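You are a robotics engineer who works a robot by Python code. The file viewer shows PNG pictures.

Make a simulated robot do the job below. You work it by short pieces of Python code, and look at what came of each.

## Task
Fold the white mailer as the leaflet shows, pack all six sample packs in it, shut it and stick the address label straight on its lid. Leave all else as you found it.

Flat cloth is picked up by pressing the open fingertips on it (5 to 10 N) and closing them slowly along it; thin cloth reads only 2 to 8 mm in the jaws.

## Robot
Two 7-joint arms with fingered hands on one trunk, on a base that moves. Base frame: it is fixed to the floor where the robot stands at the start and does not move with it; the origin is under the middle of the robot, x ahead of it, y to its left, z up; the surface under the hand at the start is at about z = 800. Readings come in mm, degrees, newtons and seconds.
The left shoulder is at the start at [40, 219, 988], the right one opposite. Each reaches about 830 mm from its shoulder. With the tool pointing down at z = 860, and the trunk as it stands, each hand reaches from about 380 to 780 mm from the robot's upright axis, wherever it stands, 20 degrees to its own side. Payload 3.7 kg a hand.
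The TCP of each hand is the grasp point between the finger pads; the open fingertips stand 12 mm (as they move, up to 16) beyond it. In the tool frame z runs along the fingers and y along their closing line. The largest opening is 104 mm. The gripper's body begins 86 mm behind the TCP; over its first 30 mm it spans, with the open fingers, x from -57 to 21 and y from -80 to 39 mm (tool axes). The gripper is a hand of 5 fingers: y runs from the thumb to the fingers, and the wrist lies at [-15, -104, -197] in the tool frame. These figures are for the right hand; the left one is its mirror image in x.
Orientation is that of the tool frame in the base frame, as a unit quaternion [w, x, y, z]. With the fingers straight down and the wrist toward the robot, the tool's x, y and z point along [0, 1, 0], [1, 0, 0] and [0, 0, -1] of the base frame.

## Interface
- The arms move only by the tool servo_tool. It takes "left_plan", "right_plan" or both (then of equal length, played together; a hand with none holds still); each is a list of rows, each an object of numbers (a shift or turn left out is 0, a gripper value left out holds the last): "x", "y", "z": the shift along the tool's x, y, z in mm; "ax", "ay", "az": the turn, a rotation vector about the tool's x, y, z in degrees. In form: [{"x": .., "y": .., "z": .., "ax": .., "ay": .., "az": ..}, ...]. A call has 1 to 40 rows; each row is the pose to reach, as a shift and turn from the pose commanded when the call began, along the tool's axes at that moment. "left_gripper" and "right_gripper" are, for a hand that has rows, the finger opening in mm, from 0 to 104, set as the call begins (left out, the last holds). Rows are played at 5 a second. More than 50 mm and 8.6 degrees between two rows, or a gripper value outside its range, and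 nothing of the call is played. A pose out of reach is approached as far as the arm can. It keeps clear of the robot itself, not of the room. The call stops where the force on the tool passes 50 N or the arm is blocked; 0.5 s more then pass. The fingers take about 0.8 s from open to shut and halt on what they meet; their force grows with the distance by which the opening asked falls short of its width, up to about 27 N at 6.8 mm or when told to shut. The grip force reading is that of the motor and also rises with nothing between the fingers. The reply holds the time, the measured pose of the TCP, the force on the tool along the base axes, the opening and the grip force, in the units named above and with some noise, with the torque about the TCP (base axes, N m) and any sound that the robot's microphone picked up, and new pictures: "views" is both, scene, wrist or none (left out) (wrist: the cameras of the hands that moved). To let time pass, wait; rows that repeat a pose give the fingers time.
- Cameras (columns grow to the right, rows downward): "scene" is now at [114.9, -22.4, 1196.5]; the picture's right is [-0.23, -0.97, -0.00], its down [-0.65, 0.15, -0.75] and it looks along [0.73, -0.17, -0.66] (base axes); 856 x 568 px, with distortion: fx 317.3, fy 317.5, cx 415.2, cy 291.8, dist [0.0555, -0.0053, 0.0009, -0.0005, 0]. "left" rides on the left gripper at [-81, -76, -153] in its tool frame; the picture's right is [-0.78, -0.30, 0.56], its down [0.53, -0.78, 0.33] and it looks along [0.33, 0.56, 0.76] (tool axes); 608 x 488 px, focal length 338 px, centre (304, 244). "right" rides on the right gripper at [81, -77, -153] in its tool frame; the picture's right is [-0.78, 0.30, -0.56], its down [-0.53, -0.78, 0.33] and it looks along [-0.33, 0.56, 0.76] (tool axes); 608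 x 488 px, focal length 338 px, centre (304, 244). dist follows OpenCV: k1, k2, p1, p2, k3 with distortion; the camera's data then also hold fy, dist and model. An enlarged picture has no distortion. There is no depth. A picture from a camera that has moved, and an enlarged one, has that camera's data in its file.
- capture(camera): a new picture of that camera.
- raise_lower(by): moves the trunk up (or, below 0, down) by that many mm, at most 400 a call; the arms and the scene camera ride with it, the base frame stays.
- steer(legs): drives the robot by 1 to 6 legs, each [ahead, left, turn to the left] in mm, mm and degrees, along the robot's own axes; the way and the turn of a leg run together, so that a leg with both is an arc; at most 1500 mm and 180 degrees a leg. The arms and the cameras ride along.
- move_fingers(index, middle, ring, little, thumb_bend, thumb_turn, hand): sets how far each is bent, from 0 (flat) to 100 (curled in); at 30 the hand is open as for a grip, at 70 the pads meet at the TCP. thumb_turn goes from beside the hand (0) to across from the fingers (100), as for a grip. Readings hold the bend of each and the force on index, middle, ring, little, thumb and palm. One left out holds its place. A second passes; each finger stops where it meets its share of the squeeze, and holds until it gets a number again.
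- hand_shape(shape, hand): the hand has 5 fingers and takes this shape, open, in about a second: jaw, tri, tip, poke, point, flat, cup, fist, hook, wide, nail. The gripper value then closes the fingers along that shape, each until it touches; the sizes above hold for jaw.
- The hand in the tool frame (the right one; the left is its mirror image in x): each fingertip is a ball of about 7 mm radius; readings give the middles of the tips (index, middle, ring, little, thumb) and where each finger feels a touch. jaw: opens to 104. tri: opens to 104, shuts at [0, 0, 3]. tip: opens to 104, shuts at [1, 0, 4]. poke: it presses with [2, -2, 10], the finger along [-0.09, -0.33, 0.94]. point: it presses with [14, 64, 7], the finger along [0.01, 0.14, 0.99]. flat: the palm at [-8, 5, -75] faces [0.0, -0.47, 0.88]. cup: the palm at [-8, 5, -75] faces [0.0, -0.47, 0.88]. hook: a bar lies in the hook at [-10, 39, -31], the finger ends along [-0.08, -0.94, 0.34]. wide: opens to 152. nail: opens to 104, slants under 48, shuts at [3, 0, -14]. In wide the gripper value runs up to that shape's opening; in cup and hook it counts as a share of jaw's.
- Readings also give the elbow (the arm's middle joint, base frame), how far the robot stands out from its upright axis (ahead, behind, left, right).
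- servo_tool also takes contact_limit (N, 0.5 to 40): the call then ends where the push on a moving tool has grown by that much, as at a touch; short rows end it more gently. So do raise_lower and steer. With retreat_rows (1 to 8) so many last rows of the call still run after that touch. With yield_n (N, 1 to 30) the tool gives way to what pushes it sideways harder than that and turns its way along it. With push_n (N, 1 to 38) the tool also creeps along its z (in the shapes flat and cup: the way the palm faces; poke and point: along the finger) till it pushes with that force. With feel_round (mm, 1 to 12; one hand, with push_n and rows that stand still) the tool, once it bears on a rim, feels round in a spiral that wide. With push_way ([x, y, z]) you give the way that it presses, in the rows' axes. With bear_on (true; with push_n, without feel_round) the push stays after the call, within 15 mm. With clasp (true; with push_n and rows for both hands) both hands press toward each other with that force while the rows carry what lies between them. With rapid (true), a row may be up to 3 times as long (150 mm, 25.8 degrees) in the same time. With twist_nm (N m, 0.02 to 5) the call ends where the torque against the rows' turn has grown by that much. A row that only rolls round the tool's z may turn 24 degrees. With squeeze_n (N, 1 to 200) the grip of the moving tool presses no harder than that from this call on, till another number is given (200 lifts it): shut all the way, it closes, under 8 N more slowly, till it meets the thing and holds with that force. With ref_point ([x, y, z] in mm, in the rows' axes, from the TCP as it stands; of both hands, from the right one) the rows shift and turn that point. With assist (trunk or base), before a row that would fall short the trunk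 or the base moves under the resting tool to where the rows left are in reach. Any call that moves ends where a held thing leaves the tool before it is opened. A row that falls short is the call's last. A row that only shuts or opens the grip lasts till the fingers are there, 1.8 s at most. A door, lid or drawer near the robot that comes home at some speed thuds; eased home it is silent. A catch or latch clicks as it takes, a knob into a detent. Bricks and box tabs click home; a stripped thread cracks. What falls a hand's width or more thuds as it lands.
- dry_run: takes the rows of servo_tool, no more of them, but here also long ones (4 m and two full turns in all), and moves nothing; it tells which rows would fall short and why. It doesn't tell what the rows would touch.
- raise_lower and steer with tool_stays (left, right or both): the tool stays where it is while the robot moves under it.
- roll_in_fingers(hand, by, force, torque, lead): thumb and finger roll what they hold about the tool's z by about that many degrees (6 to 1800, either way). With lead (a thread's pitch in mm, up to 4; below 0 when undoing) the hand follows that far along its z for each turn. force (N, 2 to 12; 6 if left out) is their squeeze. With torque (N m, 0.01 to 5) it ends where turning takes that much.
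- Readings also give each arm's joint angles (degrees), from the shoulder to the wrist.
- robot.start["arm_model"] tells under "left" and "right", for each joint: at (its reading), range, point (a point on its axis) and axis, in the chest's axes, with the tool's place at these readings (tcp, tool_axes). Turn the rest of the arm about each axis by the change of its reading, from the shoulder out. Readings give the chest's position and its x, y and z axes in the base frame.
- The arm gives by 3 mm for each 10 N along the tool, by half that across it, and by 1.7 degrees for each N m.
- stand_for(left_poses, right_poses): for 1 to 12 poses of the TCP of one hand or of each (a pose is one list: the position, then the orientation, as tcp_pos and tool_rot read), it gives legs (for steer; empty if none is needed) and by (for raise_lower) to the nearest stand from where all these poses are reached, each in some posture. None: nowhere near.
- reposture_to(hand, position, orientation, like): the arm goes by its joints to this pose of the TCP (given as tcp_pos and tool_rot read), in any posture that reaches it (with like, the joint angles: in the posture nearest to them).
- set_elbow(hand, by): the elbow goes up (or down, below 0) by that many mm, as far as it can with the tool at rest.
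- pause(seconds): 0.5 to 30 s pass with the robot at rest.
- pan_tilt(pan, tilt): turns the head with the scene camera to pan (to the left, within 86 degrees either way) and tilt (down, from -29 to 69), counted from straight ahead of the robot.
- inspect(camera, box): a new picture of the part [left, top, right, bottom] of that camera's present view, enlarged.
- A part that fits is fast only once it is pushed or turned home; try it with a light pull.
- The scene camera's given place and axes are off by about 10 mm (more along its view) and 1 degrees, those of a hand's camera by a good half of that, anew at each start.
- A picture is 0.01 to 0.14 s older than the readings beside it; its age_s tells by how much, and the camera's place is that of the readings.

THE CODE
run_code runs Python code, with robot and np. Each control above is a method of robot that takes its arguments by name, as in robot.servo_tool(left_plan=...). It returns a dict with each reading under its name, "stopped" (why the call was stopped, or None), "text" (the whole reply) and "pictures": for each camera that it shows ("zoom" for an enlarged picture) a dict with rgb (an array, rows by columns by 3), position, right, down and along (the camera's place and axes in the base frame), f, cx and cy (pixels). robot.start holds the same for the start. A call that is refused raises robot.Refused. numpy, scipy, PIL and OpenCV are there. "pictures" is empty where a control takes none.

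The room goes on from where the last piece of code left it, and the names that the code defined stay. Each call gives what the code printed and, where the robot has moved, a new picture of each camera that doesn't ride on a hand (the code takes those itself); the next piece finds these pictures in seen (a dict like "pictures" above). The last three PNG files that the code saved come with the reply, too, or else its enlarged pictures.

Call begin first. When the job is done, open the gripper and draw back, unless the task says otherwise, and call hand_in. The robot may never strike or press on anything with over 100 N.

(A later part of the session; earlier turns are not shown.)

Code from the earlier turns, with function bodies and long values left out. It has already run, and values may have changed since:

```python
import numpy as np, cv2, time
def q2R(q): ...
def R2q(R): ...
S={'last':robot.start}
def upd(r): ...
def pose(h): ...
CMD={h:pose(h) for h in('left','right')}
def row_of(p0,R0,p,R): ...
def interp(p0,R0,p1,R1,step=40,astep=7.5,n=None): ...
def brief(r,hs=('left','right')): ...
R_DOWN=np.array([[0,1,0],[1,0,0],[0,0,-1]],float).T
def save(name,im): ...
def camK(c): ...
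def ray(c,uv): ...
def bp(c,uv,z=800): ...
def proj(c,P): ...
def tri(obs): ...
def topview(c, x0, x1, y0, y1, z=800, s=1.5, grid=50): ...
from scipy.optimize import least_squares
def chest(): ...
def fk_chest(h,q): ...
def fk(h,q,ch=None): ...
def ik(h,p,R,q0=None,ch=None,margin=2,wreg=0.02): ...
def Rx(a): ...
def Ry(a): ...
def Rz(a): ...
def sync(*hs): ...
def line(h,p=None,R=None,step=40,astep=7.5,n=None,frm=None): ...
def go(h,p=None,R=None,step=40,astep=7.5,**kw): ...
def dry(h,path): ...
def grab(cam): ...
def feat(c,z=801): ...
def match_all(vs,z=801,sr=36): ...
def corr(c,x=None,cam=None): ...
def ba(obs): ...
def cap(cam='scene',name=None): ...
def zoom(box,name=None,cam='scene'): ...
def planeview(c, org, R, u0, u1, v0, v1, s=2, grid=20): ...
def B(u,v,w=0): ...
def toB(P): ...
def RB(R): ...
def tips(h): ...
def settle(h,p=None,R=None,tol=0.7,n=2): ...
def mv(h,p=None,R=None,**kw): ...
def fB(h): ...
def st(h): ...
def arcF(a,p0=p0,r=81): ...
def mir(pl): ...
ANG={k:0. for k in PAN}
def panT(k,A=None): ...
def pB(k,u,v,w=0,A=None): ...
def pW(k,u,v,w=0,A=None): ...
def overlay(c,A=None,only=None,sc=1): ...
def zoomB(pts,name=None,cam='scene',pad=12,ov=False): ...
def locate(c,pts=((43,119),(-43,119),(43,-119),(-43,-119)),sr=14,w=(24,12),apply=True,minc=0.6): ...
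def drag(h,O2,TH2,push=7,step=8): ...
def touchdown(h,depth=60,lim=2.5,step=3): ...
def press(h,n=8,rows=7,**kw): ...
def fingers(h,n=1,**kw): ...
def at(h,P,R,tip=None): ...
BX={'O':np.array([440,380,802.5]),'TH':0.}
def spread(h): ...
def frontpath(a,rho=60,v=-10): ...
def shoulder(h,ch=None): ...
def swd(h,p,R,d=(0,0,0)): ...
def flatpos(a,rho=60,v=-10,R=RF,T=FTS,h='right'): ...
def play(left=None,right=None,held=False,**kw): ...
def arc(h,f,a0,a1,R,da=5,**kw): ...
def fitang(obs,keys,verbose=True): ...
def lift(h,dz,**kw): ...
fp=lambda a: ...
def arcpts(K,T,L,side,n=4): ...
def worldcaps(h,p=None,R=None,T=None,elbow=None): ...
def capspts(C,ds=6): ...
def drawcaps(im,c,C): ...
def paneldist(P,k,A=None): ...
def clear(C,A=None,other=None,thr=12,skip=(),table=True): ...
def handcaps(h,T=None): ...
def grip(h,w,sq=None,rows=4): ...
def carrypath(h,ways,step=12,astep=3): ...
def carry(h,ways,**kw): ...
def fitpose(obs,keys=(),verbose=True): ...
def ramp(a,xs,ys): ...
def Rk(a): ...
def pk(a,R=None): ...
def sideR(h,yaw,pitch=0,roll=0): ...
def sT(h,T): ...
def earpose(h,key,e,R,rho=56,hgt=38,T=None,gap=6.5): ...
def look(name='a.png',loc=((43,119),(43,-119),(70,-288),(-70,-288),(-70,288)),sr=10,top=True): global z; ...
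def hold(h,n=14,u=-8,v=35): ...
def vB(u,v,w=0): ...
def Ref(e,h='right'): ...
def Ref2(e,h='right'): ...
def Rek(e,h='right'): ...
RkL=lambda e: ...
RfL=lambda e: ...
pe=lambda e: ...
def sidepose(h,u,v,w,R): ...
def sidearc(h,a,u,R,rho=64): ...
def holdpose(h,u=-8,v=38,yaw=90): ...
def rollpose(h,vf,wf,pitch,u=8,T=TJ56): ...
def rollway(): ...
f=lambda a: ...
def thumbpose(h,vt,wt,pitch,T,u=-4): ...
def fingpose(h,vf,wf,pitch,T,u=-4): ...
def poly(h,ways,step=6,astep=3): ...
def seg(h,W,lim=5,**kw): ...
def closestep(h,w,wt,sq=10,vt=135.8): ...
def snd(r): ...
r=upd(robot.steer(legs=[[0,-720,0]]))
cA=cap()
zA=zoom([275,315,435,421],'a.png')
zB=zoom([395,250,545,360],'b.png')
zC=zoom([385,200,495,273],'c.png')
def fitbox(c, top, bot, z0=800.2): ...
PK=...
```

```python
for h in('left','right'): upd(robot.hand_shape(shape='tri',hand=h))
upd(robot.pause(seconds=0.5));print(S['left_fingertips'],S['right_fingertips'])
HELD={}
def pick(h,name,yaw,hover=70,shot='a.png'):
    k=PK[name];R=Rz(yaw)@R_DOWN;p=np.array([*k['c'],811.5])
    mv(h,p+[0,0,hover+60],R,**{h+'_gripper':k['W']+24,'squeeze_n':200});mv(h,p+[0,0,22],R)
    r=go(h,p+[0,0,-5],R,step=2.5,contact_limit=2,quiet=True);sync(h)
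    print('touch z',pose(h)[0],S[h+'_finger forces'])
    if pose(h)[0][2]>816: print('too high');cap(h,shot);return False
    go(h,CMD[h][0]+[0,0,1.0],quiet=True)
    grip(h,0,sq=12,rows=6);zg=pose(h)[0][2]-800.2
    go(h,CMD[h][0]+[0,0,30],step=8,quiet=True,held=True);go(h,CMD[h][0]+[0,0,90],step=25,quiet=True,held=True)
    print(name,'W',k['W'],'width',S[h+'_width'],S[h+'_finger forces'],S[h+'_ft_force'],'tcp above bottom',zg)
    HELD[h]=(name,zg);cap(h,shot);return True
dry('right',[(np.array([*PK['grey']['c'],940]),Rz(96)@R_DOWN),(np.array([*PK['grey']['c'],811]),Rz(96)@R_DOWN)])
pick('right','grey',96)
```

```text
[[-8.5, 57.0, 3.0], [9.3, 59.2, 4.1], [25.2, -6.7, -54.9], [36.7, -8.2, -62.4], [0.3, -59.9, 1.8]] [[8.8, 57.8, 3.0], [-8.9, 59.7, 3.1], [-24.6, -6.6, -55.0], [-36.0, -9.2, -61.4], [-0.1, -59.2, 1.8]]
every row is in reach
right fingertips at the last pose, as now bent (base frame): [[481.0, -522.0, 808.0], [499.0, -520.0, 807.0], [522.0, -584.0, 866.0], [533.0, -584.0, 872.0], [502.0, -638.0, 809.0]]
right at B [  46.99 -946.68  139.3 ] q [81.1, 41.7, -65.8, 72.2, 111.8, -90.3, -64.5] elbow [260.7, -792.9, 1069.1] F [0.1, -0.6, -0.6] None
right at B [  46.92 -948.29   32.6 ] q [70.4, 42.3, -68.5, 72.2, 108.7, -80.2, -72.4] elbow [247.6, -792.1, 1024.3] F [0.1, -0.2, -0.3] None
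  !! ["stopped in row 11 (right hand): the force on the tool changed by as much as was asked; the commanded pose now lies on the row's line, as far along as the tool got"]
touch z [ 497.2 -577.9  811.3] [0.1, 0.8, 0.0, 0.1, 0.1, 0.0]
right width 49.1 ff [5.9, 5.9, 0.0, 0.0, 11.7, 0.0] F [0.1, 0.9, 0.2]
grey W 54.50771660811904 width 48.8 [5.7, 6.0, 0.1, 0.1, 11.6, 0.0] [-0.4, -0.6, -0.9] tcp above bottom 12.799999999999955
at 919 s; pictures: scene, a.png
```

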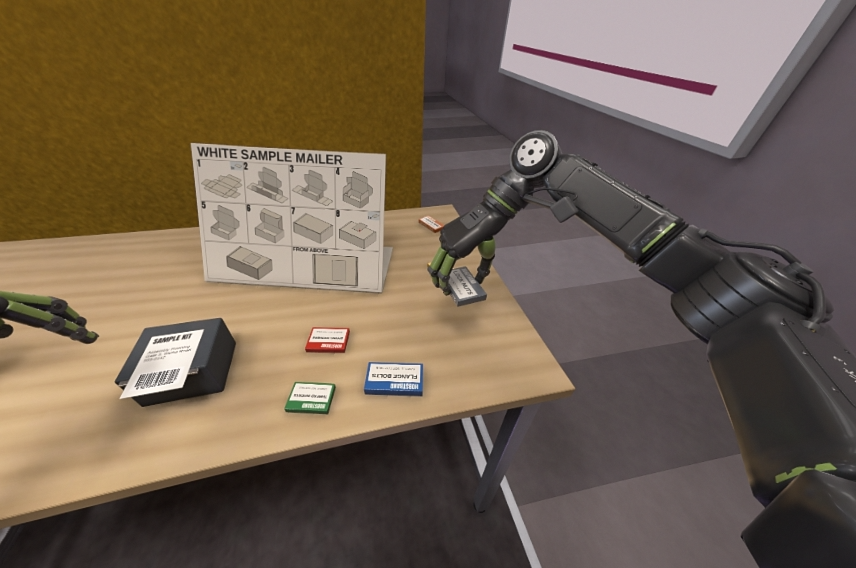

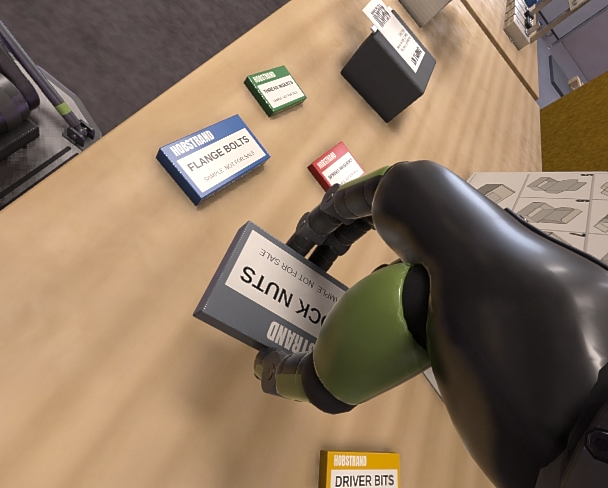

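```python
def rpos(): return np.array([*S['robot x, y, heading'][:2],0.]),S['robot x, y, heading'][2]
def park(h,zz=965,x=400,y=300,yaw=25):
    o,th=rpos();sg=1 if h=='left' else -1
    return mv(h,o+Rz(th)@[x,sg*y,zz],Rz(th-sg*yaw)@R_DOWN,step=30,astep=6,held=h in HELD)
park('right')
pick('left','blue',-15);park('left');print(S['left_width'],S['right_width'])
```

```text
right at B [  -75.32 -1048.41   162.  ] q [77.1, 85.5, -62.2, 126.8, 87.1, -67.2, 18.4] elbow [54.1, -906.6, 1098.3] F [-0.1, -0.2, -0.9] None
left at B [ -40.96 -807.22  139.3 ] q [81.9, 11.6, -74.3, 110.4, 50.5, -98.5, 75.6] elbow [333.1, -113.8, 1059.5] F [-0.7, -0.5, -1.0] None
left at B [ -42.4  -804.94   31.4 ] q [72.6, 14.1, -85.3, 110.0, 38.1, -88.7, 78.5] elbow [318.7, -98.4, 1004.2] F [0.6, 0.3, 0.1] None
  !! ["stopped in row 11 (left hand): the force on the tool changed by as much as was asked; the commanded pose now lies on the row's line, as far along as the tool got"]
touch z [ 410.8 -433.   812.3] [0.0, 0.8, 0.1, 0.0, 0.0, 0.0]
left width 50.4 ff [5.9, 6.0, 0.0, 0.0, 11.7, 0.0] F [0.0, 0.5, -0.8]
blue W 54.932943187789085 width 50.3 [5.7, 6.0, 0.0, 0.0, 11.6, 0.1] [-1.2, 0.3, -1.7] tcp above bottom 12.5
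left at B [ -80.47 -445.8   162.3 ] q [71.0, 85.2, -56.3, 126.8, 86.6, -67.2, 17.5] elbow [69.9, 160.6, 1093.2] F [0.0, -0.6, -2.0] None
50.2 48.3
at 944 s; pictures: scene, a.png
```

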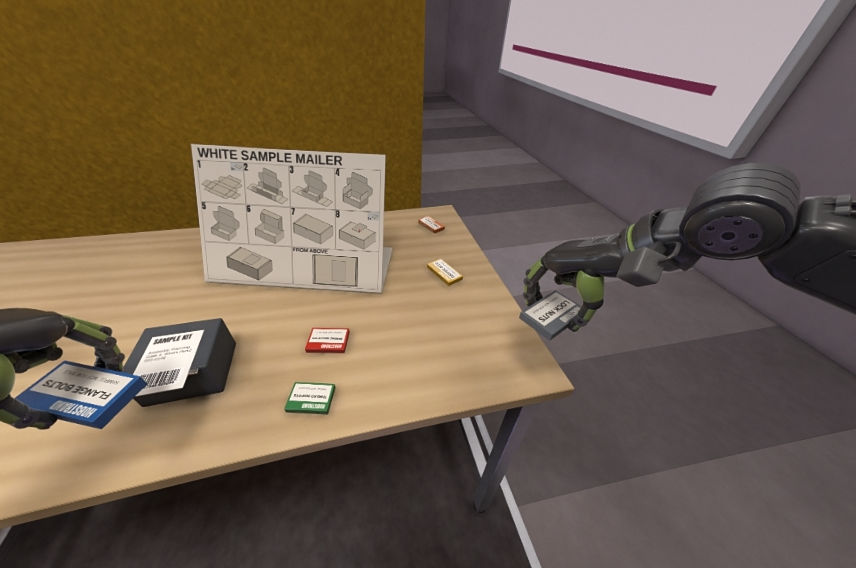

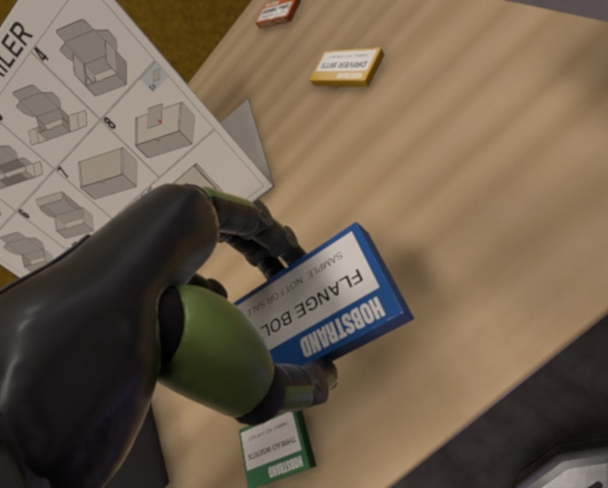

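```python
def drive(x,y,th=0):
    o,t=rpos();d=Rz(-t)@np.array([x-o[0],y-o[1],0]);r=upd(robot.steer(legs=[[float(d[0]),float(d[1]),float(th-t)]]));sync();print(S['robot x, y, heading'],r['stopped'],snd(r));return r
drive(-20,367,0);upd(robot.pan_tilt(pan=0,tilt=50))
z=zoomB([B(-120,150),B(-120,-150),B(100,200,240),B(100,-200,240)],'a.png',ov=True);print(S['left_width'],S['right_width'])
```

```text
[-17.0, 362.7, -0.4] None []
50.2 48.4
at 949 s; pictures: scene, a.png
```

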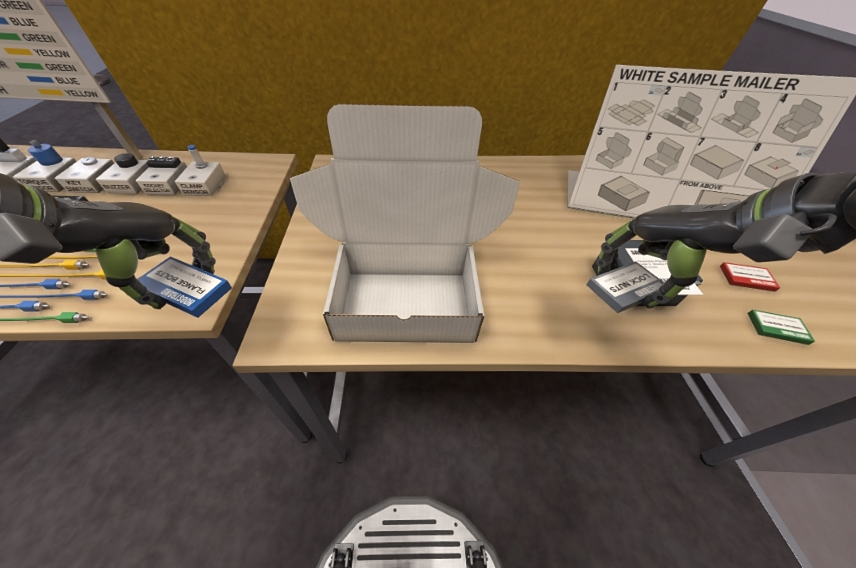

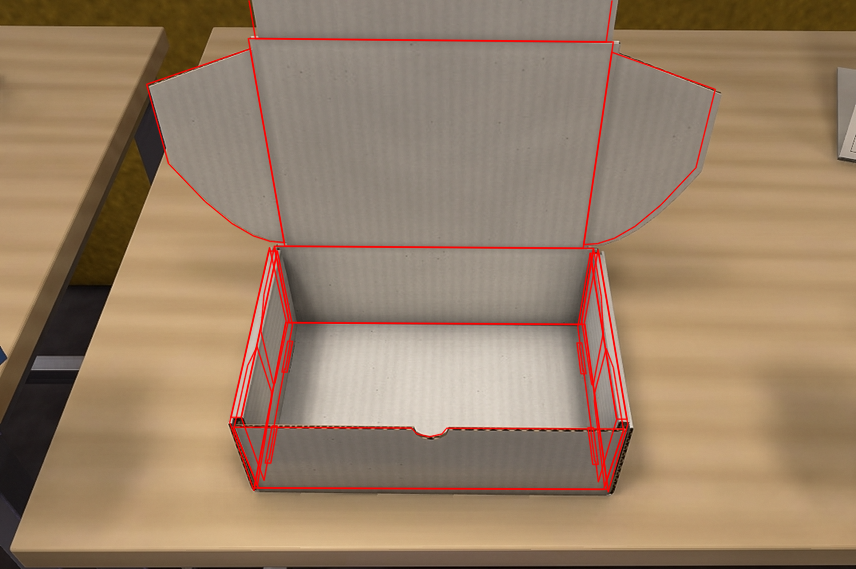

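```python
BX['O'][1]-=1.2
STK={'left':0.,'right':0.}
def place(h,side,u=8,v=None):
    name,zg=HELD[h];k=PK[name];R=RB(R_DOWN)
    v={'left':47,'right':-53}[side] if v is None else v
    p=B(u,v,STK[side]+zg)
    print('clear',clear(worldcaps(h,p,R),thr=8,skip=('base',),table=False))
    mv(h,B(u-5,v,150),R,step=30,astep=6,held=True);mv(h,B(u,v,STK[side]+zg+16),R,step=20,held=True)
    r=go(h,p+[0,0,-6],R,step=2,contact_limit=2.5,quiet=True,held=True);sync(h);print('set at',toB(pose(h)[0]),'expected',STK[side]+zg,S[h+'_ft_force'])
    if toB(pose(h)[0])[2]>STK[side]+zg+6: print('early contact');return False
    grip(h,k['W']+12,rows=4);HELD.pop(h);STK[side]+=k['H']
    go(h,CMD[h][0]+[0,0,20],step=7,quiet=True);go(h,B(u-10,v,150),step=30,quiet=True);return True
if place('left','left'):
    park('left')
    if place('right','right'): park('right')
z=zoomB([B(-90,130),B(-90,-130),B(90,130,90),B(90,-130,90)],'a.png')
```

```text
clear {}
left at B [  1.27  46.53 151.1 ] q [81.9, 26.8, -69.9, 111.0, 51.8, -99.3, 73.1] elbow [311.8, 710.6, 1060.8] F [-0.1, -0.9, -1.8] None
left at B [ 9.19 45.88 29.8 ] q [69.3, 28.1, -78.5, 108.9, 37.2, -87.9, 75.6] elbow [294.2, 711.9, 1000.1] F [-0.7, -0.2, -1.3] None
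  !! ["stopped in row 10 (left hand): the force on the tool changed by as much as was asked; the commanded pose now lies on the row's line, as far along as the tool got"]
set at [ 8.9  45.27 14.6 ] expected 12.5 [0.0, -0.1, -1.5]
left width 67.0 ff [0.0, 0.1, 0.0, 0.0, 0.1, 0.0] F [0.1, -0.6, -0.3]
left at B [-89.4  288.47 162.8 ] q [67.4, 83.7, -52.1, 126.2, 86.0, -68.6, 18.6] elbow [76.6, 897.5, 1092.1] F [-0.4, -0.1, -0.3] None
clear {}
right at B [  1.65 -52.88 148.  ] q [85.2, 26.4, -75.0, 110.4, 53.4, -97.2, 77.2] elbow [309.8, 18.8, 1080.7] F [-0.1, 0.0, -1.1] None
right at B [  6.19 -55.19  30.5 ] q [72.5, 27.3, -82.5, 108.8, 38.9, -87.7, 79.8] elbow [296.4, 18.4, 1014.6] F [0.4, -0.3, -0.6] None
  !! ["stopped in row 11 (right hand): the force on the tool changed by as much as was asked; the commanded pose now lies on the row's line, as far along as the tool got"]
set at [  6.06 -53.5   13.3 ] expected 12.799999999999955 [-0.4, 0.2, 0.5]
right width 66.9 ff [0.0, 0.0, 0.0, 0.1, 0.0, 0.1] F [0.5, 0.7, 0.7]
right at B [ -82.13 -309.8   161.7 ] q [71.4, 85.0, -57.7, 126.0, 86.1, -66.4, 17.4] elbow [59.4, -174.5, 1100.0] F [-0.2, -0.9, 0.5] None
at 985 s; pictures: scene, a.png
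```

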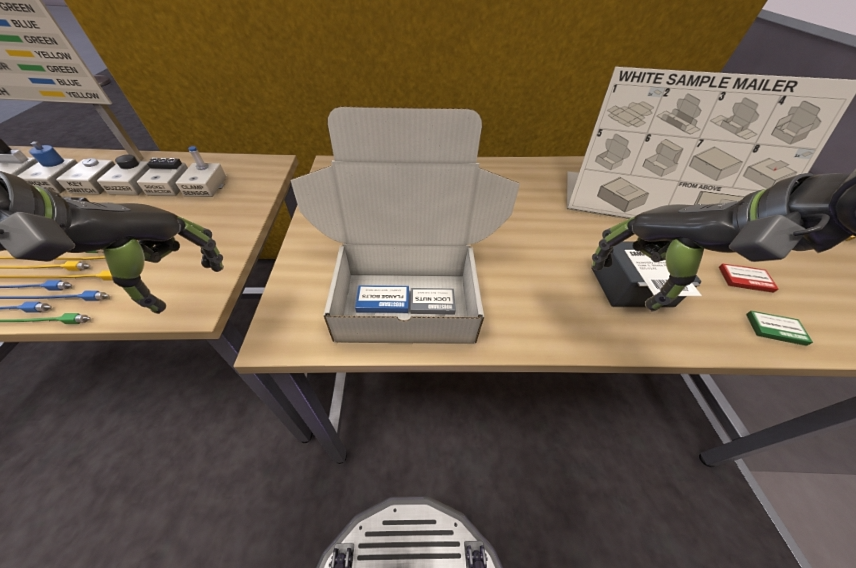

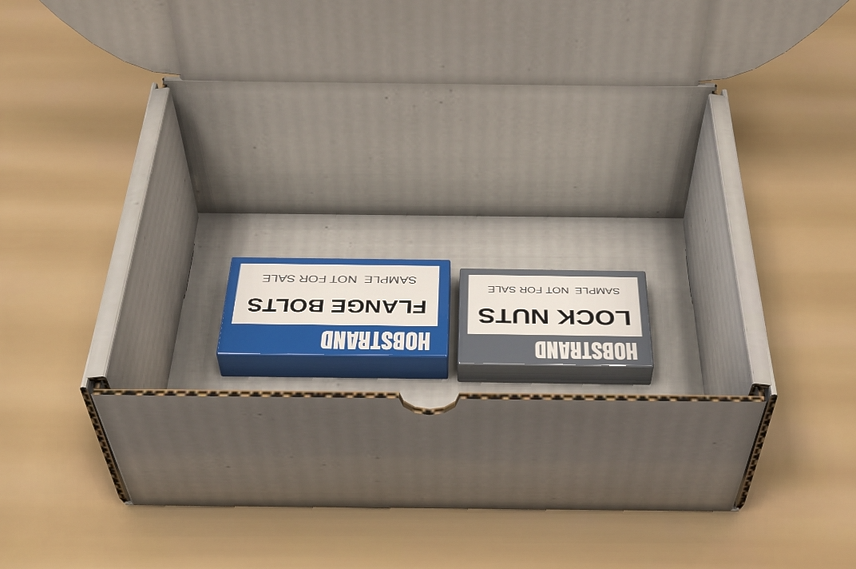

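```python
drive(-30,-310,0);upd(robot.pan_tilt(pan=0,tilt=50))
def packoverlay(names,name):
    pts=[]
    for n in names:
        k=PK[n];pts.append(np.c_[k['c']+(np.array([[-1,-1],[1,-1],[1,1],[-1,1]])/2*[k['L'],k['W']])@Rz(k['th'])[:2,:2].T,np.full(4,800.2+k['H'])])
    z=zoomB(np.vstack(pts));im=np.ascontiguousarray(z['rgb']).copy()
    for P in pts: cv2.polylines(im,[(proj(z,P)*16).astype(np.int32)],True,(255,0,255),1,cv2.LINE_AA,4)
    save(name,im);return z
packoverlay(['red','green'],'c.png')
if pick('right','green',-16.5,shot='a.png'):
    park('right')
    if pick('left','red',-14.5,shot='b.png'): park('left')
```

```text
[-33.5, -318.5, -0.4] None []
right at B [ -48.18 -662.73  139.1 ] q [98.0, 9.2, -91.3, 106.6, 62.9, -101.8, 109.9] elbow [317.3, -572.2, 1149.7] F [-0.2, 0.0, 0.1] None
right at B [ -45.79 -662.08   31.4 ] q [87.8, 8.3, -101.0, 105.2, 51.0, -95.3, 115.2] elbow [316.4, -566.4, 1086.9] F [0.0, -0.5, -0.1] None
  !! ["stopped in row 10 (right hand): the force on the tool changed by as much as was asked; the commanded pose now lies on the row's line, as far along as the tool got"]
touch z [ 409.1 -294.9  812.5] [0.0, 0.6, 0.0, 0.1, 0.1, 0.1]
right width 43.0 ff [6.0, 6.1, 0.0, 0.1, 12.1, 0.0] F [0.1, 0.3, 1.3]
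green W 49.03705626590761 width 43.0 [6.0, 6.0, 0.0, 0.0, 12.0, 0.1] [-0.5, -0.6, -0.1] tcp above bottom 12.299999999999955
right at B [ -83.08 -992.04  161.1 ] q [97.6, 85.0, -85.7, 126.0, 86.4, -63.6, 17.9] elbow [45.0, -852.9, 1112.9] F [0.5, -0.1, 0.0] None
left at B [  74.39 -691.72  138.  ] q [77.6, 16.8, -66.9, 89.5, 47.9, -85.6, 50.8] elbow [312.1, -29.0, 1046.9] F [-1.0, -0.1, -0.1] None
left at B [  73.28 -691.34   30.6 ] q [67.8, 17.9, -72.8, 88.3, 38.9, -75.4, 53.2] elbow [299.9, -25.1, 993.6] F [-0.6, 0.0, -0.6] None
  !! ["stopped in row 11 (left hand): the force on the tool changed by as much as was asked; the commanded pose now lies on the row's line, as far along as the tool got"]
touch z [ 527.9 -322.9  811.6] [0.0, 0.9, 0.0, 0.1, 0.0, 0.0]
left width 48.7 ff [6.4, 5.3, 0.1, 0.1, 11.6, 0.0] F [-1.0, -0.7, -1.0]
red W 54.717541292362384 width 48.4 [6.3, 5.4, 0.0, 0.0, 11.7, 0.0] [-0.2, -0.5, -1.2] tcp above bottom 11.799999999999955
left at B [ -93.17 -392.73  163.  ] q [61.9, 84.9, -48.5, 126.7, 85.5, -66.9, 17.9] elbow [56.3, 215.7, 1097.6] F [1.1, -0.4, -0.4] None
at 1028 s; pictures: scene, c.png, a.png, b.png
```

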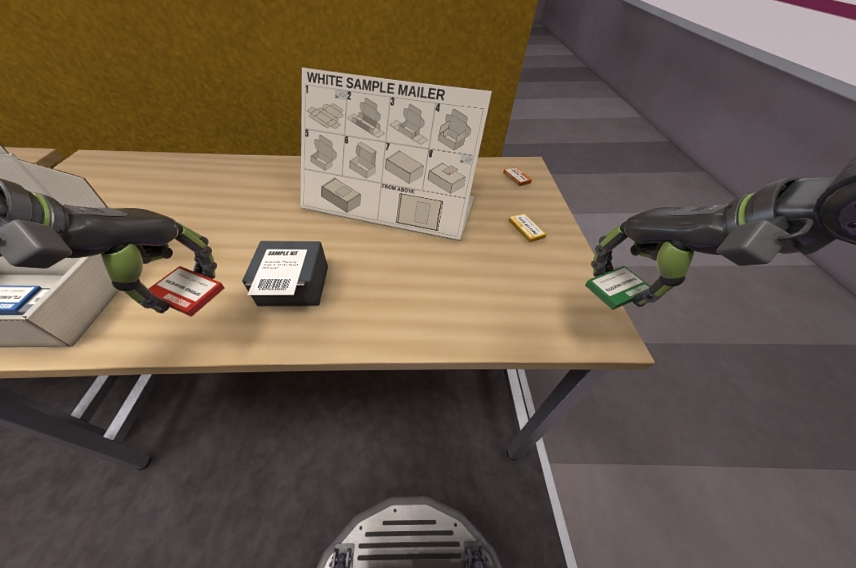

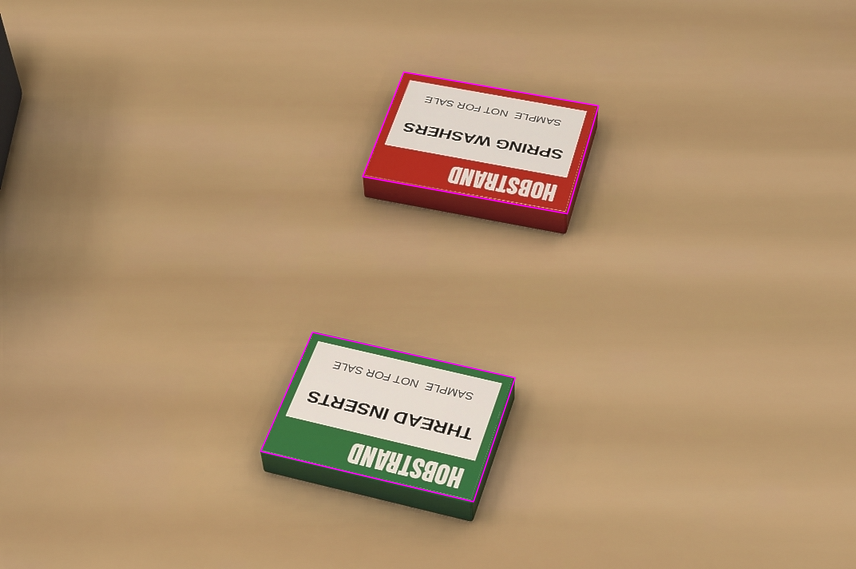

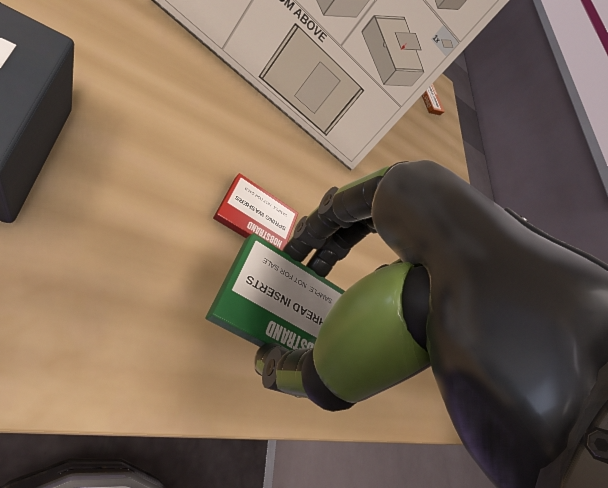

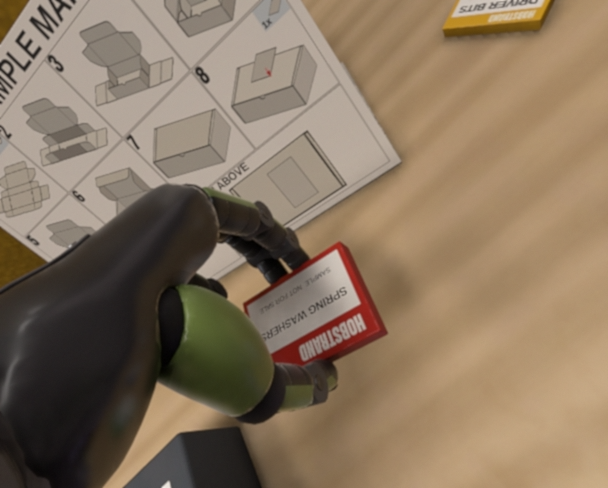

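```python
print(PK, STK, HELD, BX, ANG)
st('left'); st('right')
print(S['text'] if 'text' in S else S.keys())
```

```text
{'red': {'c': array([ 529.23, -324.61]), 'th': np.float64(75.45811211002385), 'L': np.float64(74.83251595870102), 'W': np.float64(54.717541292362384), 'H': np.float64(11.010968113192726), 'res': np.float64(0.7121928054183684)}, 'green': {'c': array([ 408.12, -293.61]), 'th': np.float64(73.48272843068366), 'L': np.float64(69.75480920528878), 'W': np.float64(49.03705626590761), 'H': np.float64(12.042639434140936), 'res': np.float64(1.401937681011816)}, 'blue': {'c': array([ 409.96, -436.92]), 'th': np.float64(75.03115911897277), 'L': np.float64(99.77161294012), 'W': np.float64(54.932943187789085), 'H': np.float64(17.20167358371239), 'res': np.float64(0.7090701517072944)}, 'grey': {'c': array([ 497.14, -579.07]), 'th': np.float64(5.982507658370309), 'L': np.float64(83.7312567285974), 'W': np.float64(54.50771660811904), 'H': np.float64(13.69219125730091), 'res': np.float64(1.0501091249988121)}, 'yellow': {'c': array([ 690.28, -617.49]), 'th': np.float64(21.17573317885305), 'L': np.float64(89.46311199560874), 'W': np.float64(44.605873174919054), 'H': np.float64(10.494294376568002), 'res': np.float64(0.9308960455976489)}, 'orange': {'c': array([ 923.23, -646.79]), 'th': np.float64(24.579916330220826), 'L': np.float64(79.03596624773861), 'W': np.float64(39.03186054197955), 'H': np.float64(11.547977636273695), 'res': np.float64(1.269888907484983)}} {'left': np.float64(17.20167358371239), 'right': np.float64(13.69219125730091)} {'right': ('green', np.float64(12.299999999999955)), 'left': ('red', np.float64(11.799999999999955))} {'O': array([467.65, 367.9 , 802.5 ]), 'TH': np.float64(-1.0790915579845315)} {'base': 0.0, 'F': np.float64(85.8254489983796), 'K': np.float64(86.45617320341799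), 'lid': np.float64(-1.5702706375058408), 'tuck': 0.0, 'eFL': 90, 'eKL': 90, 'oL': 90, 'sL': 90, 'iL': 90, 'wL': 0.0, 'eFR': 90, 'eKR': 90, 'oR': 90, 'sR': 90, 'iR': 90, 'wR': 0.0}
left B [ -93.2 -392.7  163. ] F [ 1.1 -0.4 -0.4] ff [6.3, 5.3, 0.0, 0.0, 11.6, 0.0] touch [[-8.5, 26.1, 3.5], [8.4, 26.0, 4.1], None, None, [-0.2, -29.4, 3.4]]
right B [ -83.4 -992.2  162.2] F [ 0.  -0.4 -0.5] ff [6.5, 5.3, 0.0, 0.0, 11.9, 0.0] touch [[8.9, 22.9, 3.9], [-9.3, 22.6, 5.2], None, None, [1.5, -27.1, 3.2]]
time_s: 1028.4
left_tcp_pos: [367.1, -23.0, 965.5]
left_tool_rot: [0.0, 0.846, 0.533, -0.001]
left_ft_force: [1.1, -0.4, -0.4]
left_wrist_torque: [0.02, 0.0, -0.04]
left_width: 48.4
left_finger_force: 11.2
left_shape: tri
left_bend: [52.0, 52.0, 100.0, 100.0, 51.0, 100.0]
left_finger forces: [6.3, 5.3, 0.0, 0.0, 11.6, 0.0]
left_fingertips: [[-9.6, 29.6, 4.3], [8.1, 30.6, 4.1], [24.7, -4.4, -66.5], [37.0, -6.2, -70.8], [-0.4, -33.9, 3.3]]
left_touch: [[-8.5, 26.1, 3.5], [8.4, 26.0, 4.1], -, -, [-0.2, -29.4, 3.4]]
left_joint angles: [61.9, 84.9, -48.5, 126.7, 85.5, -66.9, 17.9]
left_elbow: [56.3, 215.7, 1097.6]
right_tcp_pos: [365.6, -622.6, 964.7]
right_tool_rot: [0.003, 0.54, 0.842, 0.0]
right_ft_force: [0.0, -0.4, -0.5]
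right_wrist_torque: [0.02, 0.01, 0.0]
right_width: 42.1
right_finger_force: 12.1
right_shape: tri
right_bend: [54.0, 54.0, 100.0, 100.0, 53.0, 100.0]
right_finger forces: [6.5, 5.3, 0.0, 0.0, 11.9, 0.0]
right_fingertips: [[9.7, 27.8, 3.9], [-9.6, 27.7, 5.2], [-25.3, -4.5, -65.5], [-36.6, -4.3, -70.9], [0.7, -32.8, 3.2]]
right_touch: [[8.9, 22.9, 3.9], [-9.3, 22.6, 5.2], -, -, [1.5, -27.1, 3.2]]
right_joint angles: [97.3, 85.0, -85.9, 126.2, 85.9, -63.1, 18.1]
right_elbow: [41.4, -853.3, 1115.5]
left joints allow a turn about the tool's z of: [190.0, -140.0]
trunk travel left (down, up): [-343.0, 128.0]
robot x, y, heading: [-33.5, -318.5, -0.4]
stands out: [470.0, 377.0, 602.0, 600.0]
chest position: [-34.8, -318.8, 1107.5]
chest axes: [[0.9999, -0.0132, -0.0005], [0.0132, 0.9999, 0.0], [0.0005, 0.0, 1.0]]
head pan, tilt: [-0.1, 49.9]
at 1028 s; pictures: none, as the robot has not moved
```

```python
drive(-20,367,0)
c=cap('scene'); save('a.png',overlay(c))
z=zoomB([B(-90,-135,0),B(-90,135,0),B(90,135,90),B(90,-135,90),B(-90,135,90),B(-90,-135,90)],'b.png',ov=True)
st('left');st('right')
```

```text
[-20.4, 379.9, -0.7] None []
left B [-86.5 303.9 163. ] F [-0.1  0.2 -0.6] ff [6.3, 5.3, 0.0, 0.0, 11.5, 0.0] touch [[-9.2, 26.2, 3.4], [9.5, 26.8, 3.7], None, None, [-0.2, -28.9, 3.0]]
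right B [ -78.1 -295.6  162.1] F [-0.1 -0.   0.3] ff [6.1, 5.8, 0.0, 0.0, 11.9, 0.0] touch [[8.1, 22.7, 3.4], [-8.4, 22.6, 3.8], None, None, [0.0, -27.8, 2.8]]
at 1033 s; pictures: scene, a.png, b.png
```

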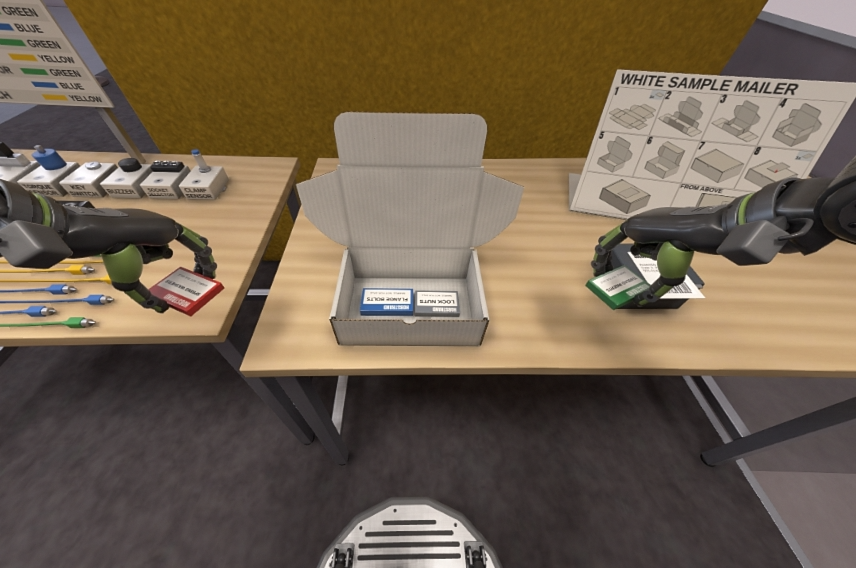

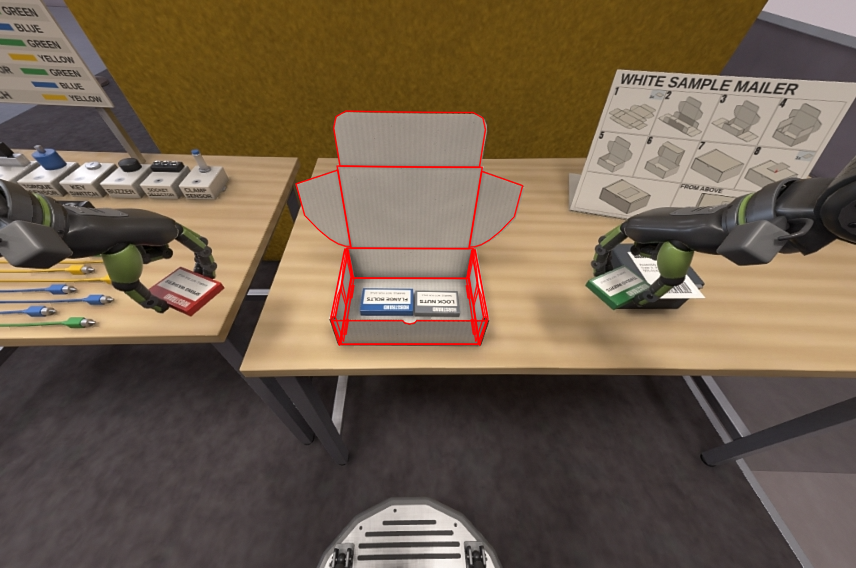

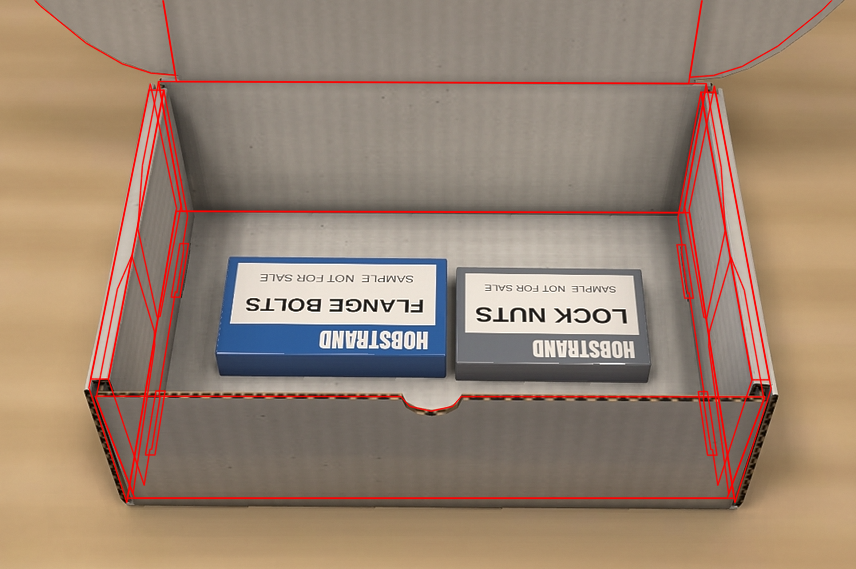

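```python
ok=place('left','left')
if ok:
    park('left')
    ok=place('right','right')
    if ok: park('right')
z=zoomB([B(-90,-135,0),B(-90,135,0),B(90,135,90),B(90,-135,90),B(-90,135,90),B(-90,-135,90)],'b.png',ov=False)
print(STK)
```

```text
clear {}
left at B [  2.08  46.25 150.6 ] q [75.5, 23.7, -65.4, 111.5, 45.3, -103.6, 71.5] elbow [318.5, 703.0, 1043.1] F [-0.7, 0.5, -1.4] None
left at B [ 7.87 46.86 44.3 ] q [64.9, 25.8, -73.1, 109.4, 34.0, -92.4, 73.4] elbow [296.1, 710.8, 991.7] F [-0.5, -0.3, -0.1] None
  !! ["stopped in row 10 (left hand): the force on the tool changed by as much as was asked; the commanded pose now lies on the row's line, as far along as the tool got"]
set at [ 7.13 48.94 29.4 ] expected 29.001673583712346 [-0.9, -0.4, -0.1]
left width 67.5 ff [0.0, 0.1, 0.0, 0.1, 0.0, 0.0] F [-0.3, -0.4, 0.3]
left at B [-90.84 306.34 162.7 ] q [59.1, 86.4, -46.1, 127.3, 86.1, -65.6, 16.8] elbow [64.8, 911.0, 1101.8] F [-1.1, -0.2, 0.6] None
clear {}
right at B [  1.25 -52.99 151.5 ] q [96.8, 29.8, -89.2, 112.2, 60.4, -86.7, 83.4] elbow [300.4, 13.2, 1140.6] F [0.3, -0.5, -0.1] None
right at B [  9.55 -53.13  41.2 ] q [86.1, 28.9, -97.7, 110.0, 45.8, -78.9, 88.4] elbow [305.8, 17.5, 1082.7] F [0.6, 0.4, -0.3] None
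  !! ["stopped in row 11 (right hand): the force on the tool changed by as much as was asked; the commanded pose now lies on the row's line, as far along as the tool got"]
set at [  8.66 -53.55  26.9 ] expected 25.992191257300867 [1.0, 0.4, -0.3]
right width 63.2 ff [0.1, 0.0, 0.1, 0.0, 0.1, 0.0] F [0.0, -0.2, 0.2]
right at B [ -84.51 -295.04  163.5 ] q [93.3, 85.5, -81.5, 127.6, 85.5, -64.1, 19.8] elbow [59.9, -160.7, 1116.5] F [0.3, 0.2, -1.2] None
{'left': np.float64(28.212641696905116), 'right': np.float64(25.734830691441847)}
at 1068 s; pictures: scene, b.png
```

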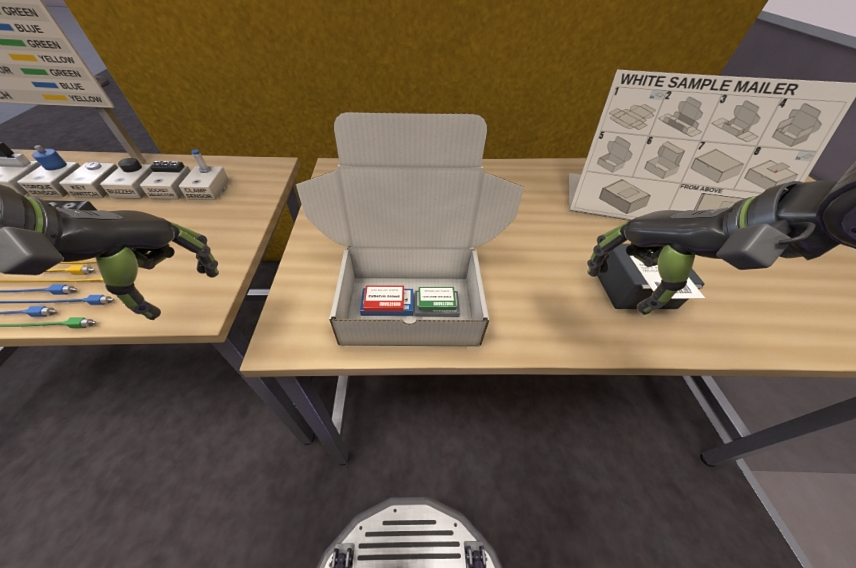

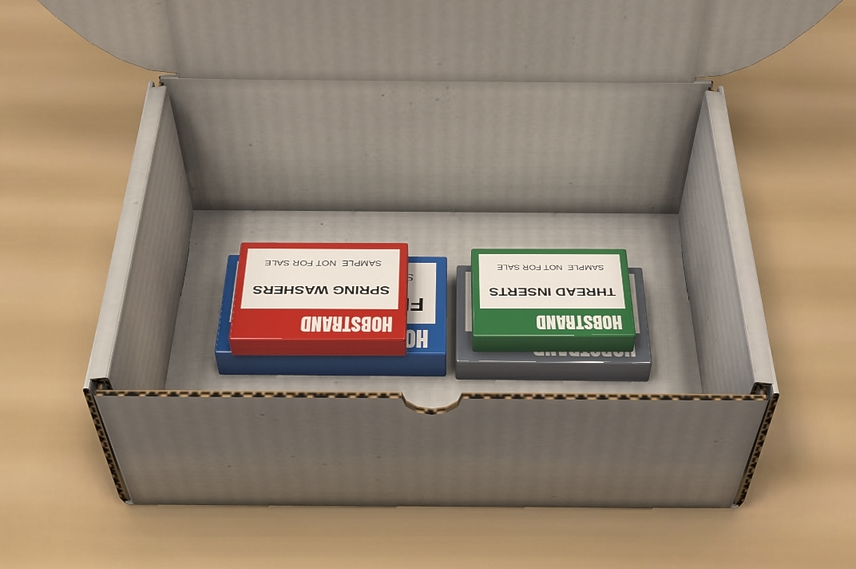

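```python
drive(-30,-750,0)
r=upd(robot.pan_tilt(pan=-55,tilt=40));c1=cap('scene','a.png')
r=upd(robot.pan_tilt(pan=-85,tilt=40));c2=cap('scene','b.png')
r=upd(robot.pan_tilt(pan=-10,tilt=40));c3=cap('scene')
print(S['stands out'])
```

```text
[-22.7, -741.5, -0.4] None []
[469.0, 377.0, 611.0, 593.0]
at 1079 s; pictures: scene, a.png, b.png
```

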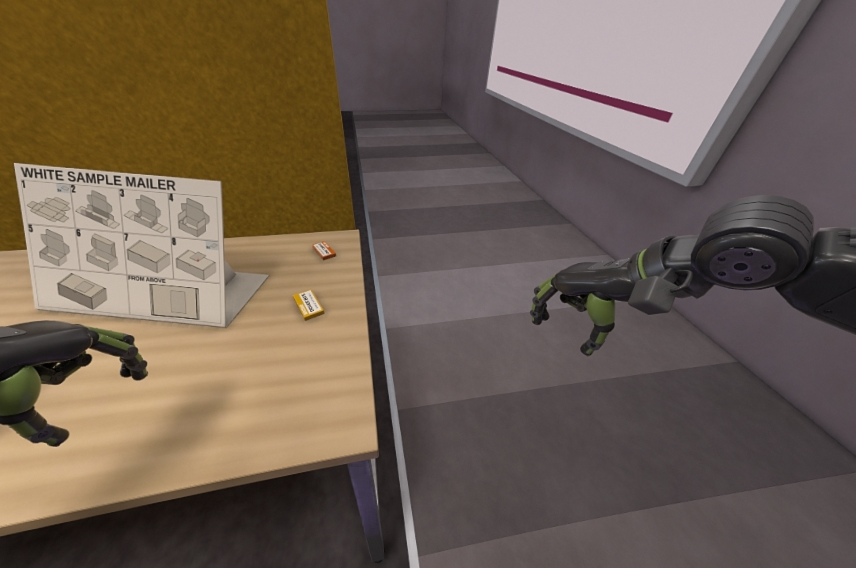

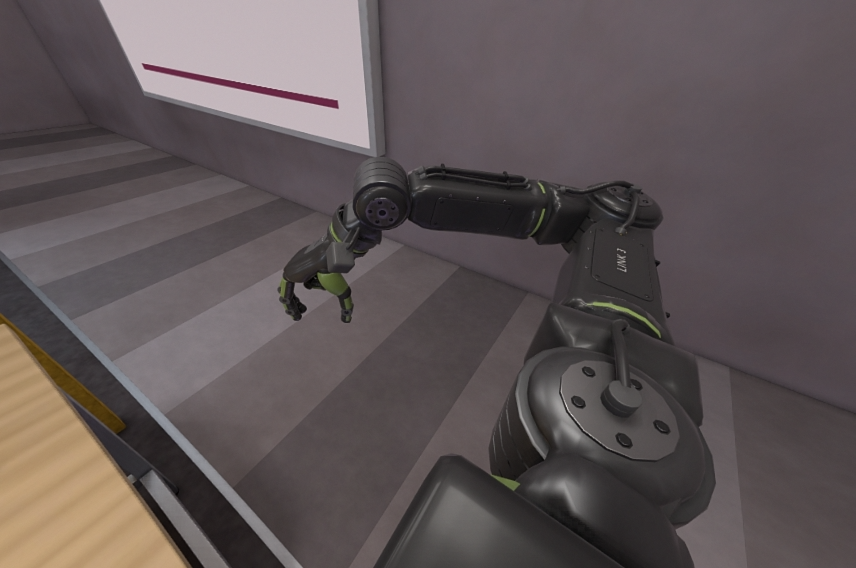

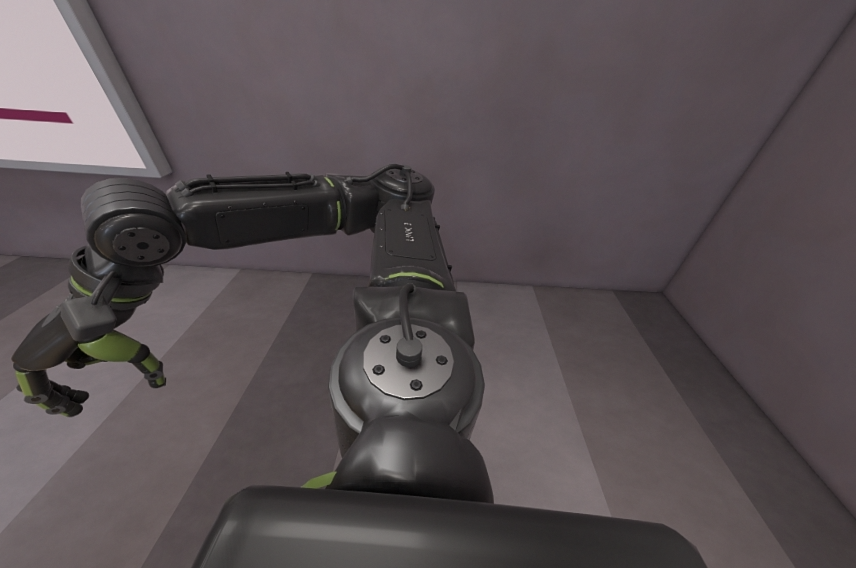

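```python
print('wall',bp(c2,np.array([[20,255],[240,268],[530,285],[665,292],[855,530]]),0))
print('wall',bp(c1,np.array([[100,127],[320,212],[530,293],[850,413]]),0))
print('strip',bp(c3,np.array([[413,560],[390,380],[370,230],[356,130]]),0))
print('strip',bp(c1,np.array([[300,565],[10,265]]),0))
print('partition foot',bp(c1,np.array([[122,432]]),0), 'leg',bp(c3,np.array([[377,560]]),0), 'table',bp(c3,np.array([[378,452],[358,230]]),800))
print(c3['position'])
zoom([280,200,420,340],'a.png')
print(robot.stand_for(right_poses=[[923,-647,812,*R2q(Rz(115)@R_DOWN)]],left_poses=[[690,-617,812,*R2q(Rz(111)@R_DOWN)]])['text'])
```

```text
wall [[ 2847.71 -2603.29     0.  ]
 [ 1337.47 -2583.85     0.  ]
 [ -660.64 -2555.14     0.  ]
 [-1495.93 -2550.52     0.  ]
 [-1431.38 -1311.72     0.  ]]
wall [[ 6796.12 -2630.05     0.  ]
 [ 2286.59 -2590.08     0.  ]
 [  311.42 -2557.82     0.  ]
 [-1064.55 -2540.51     0.  ]]
strip [[ 339.94 -813.4     0.  ]
 [1005.01 -824.22    0.  ]
 [2494.32 -849.51    0.  ]
 [5727.51 -902.3     0.  ]]
strip [[ 474.46 -830.27    0.  ]
 [3263.08 -847.31    0.  ]]
partition foot [[1404.55 -717.93    0.  ]] leg [[ 361.55 -701.82    0.  ]] table [[ 323.89 -745.03  800.  ]
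 [1040.36 -751.28  800.  ]]
[  91.86 -751.38 1316.42]
legs: [[525.0, -300.0, 0.0], [0.0, 0.0, 60.0]]
by: 0.0
at 1079 s; pictures: scene, a.png
```

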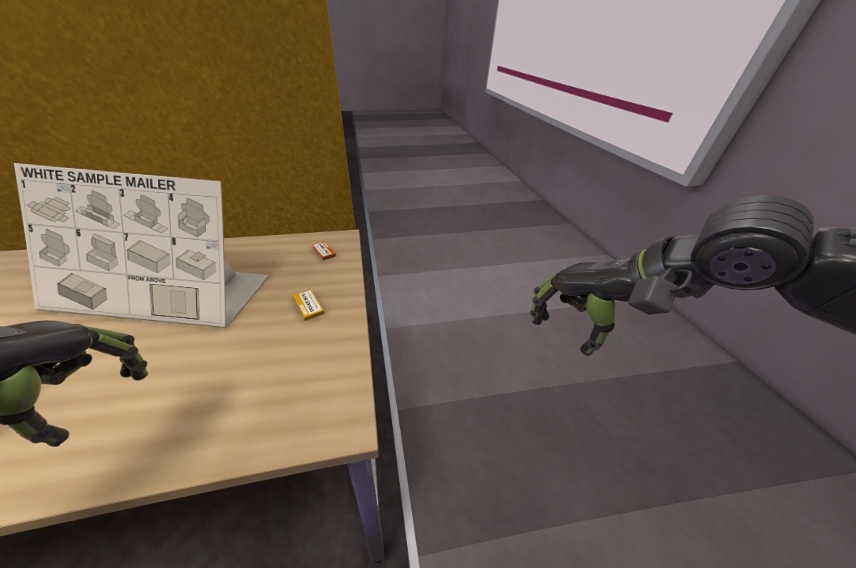

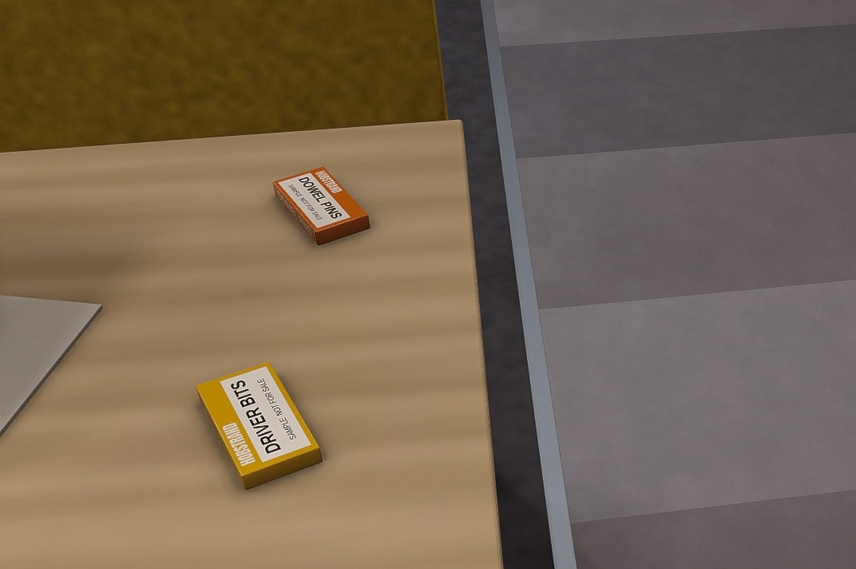

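```python
drive(-30,-1450,0)
drive(900,-1500,0)
drive(900,-1500,105)
upd(robot.pan_tilt(pan=0,tilt=50))
cap('scene','a.png');print(S['stands out'])
```

```text
[-25.9, -1452.2, 0.4] None []
[903.0, -1509.7, -0.5] None []
[895.5, -1504.7, 106.9] None []
[469.0, 377.0, 603.0, 601.0]
at 1094 s; pictures: scene, a.png
```

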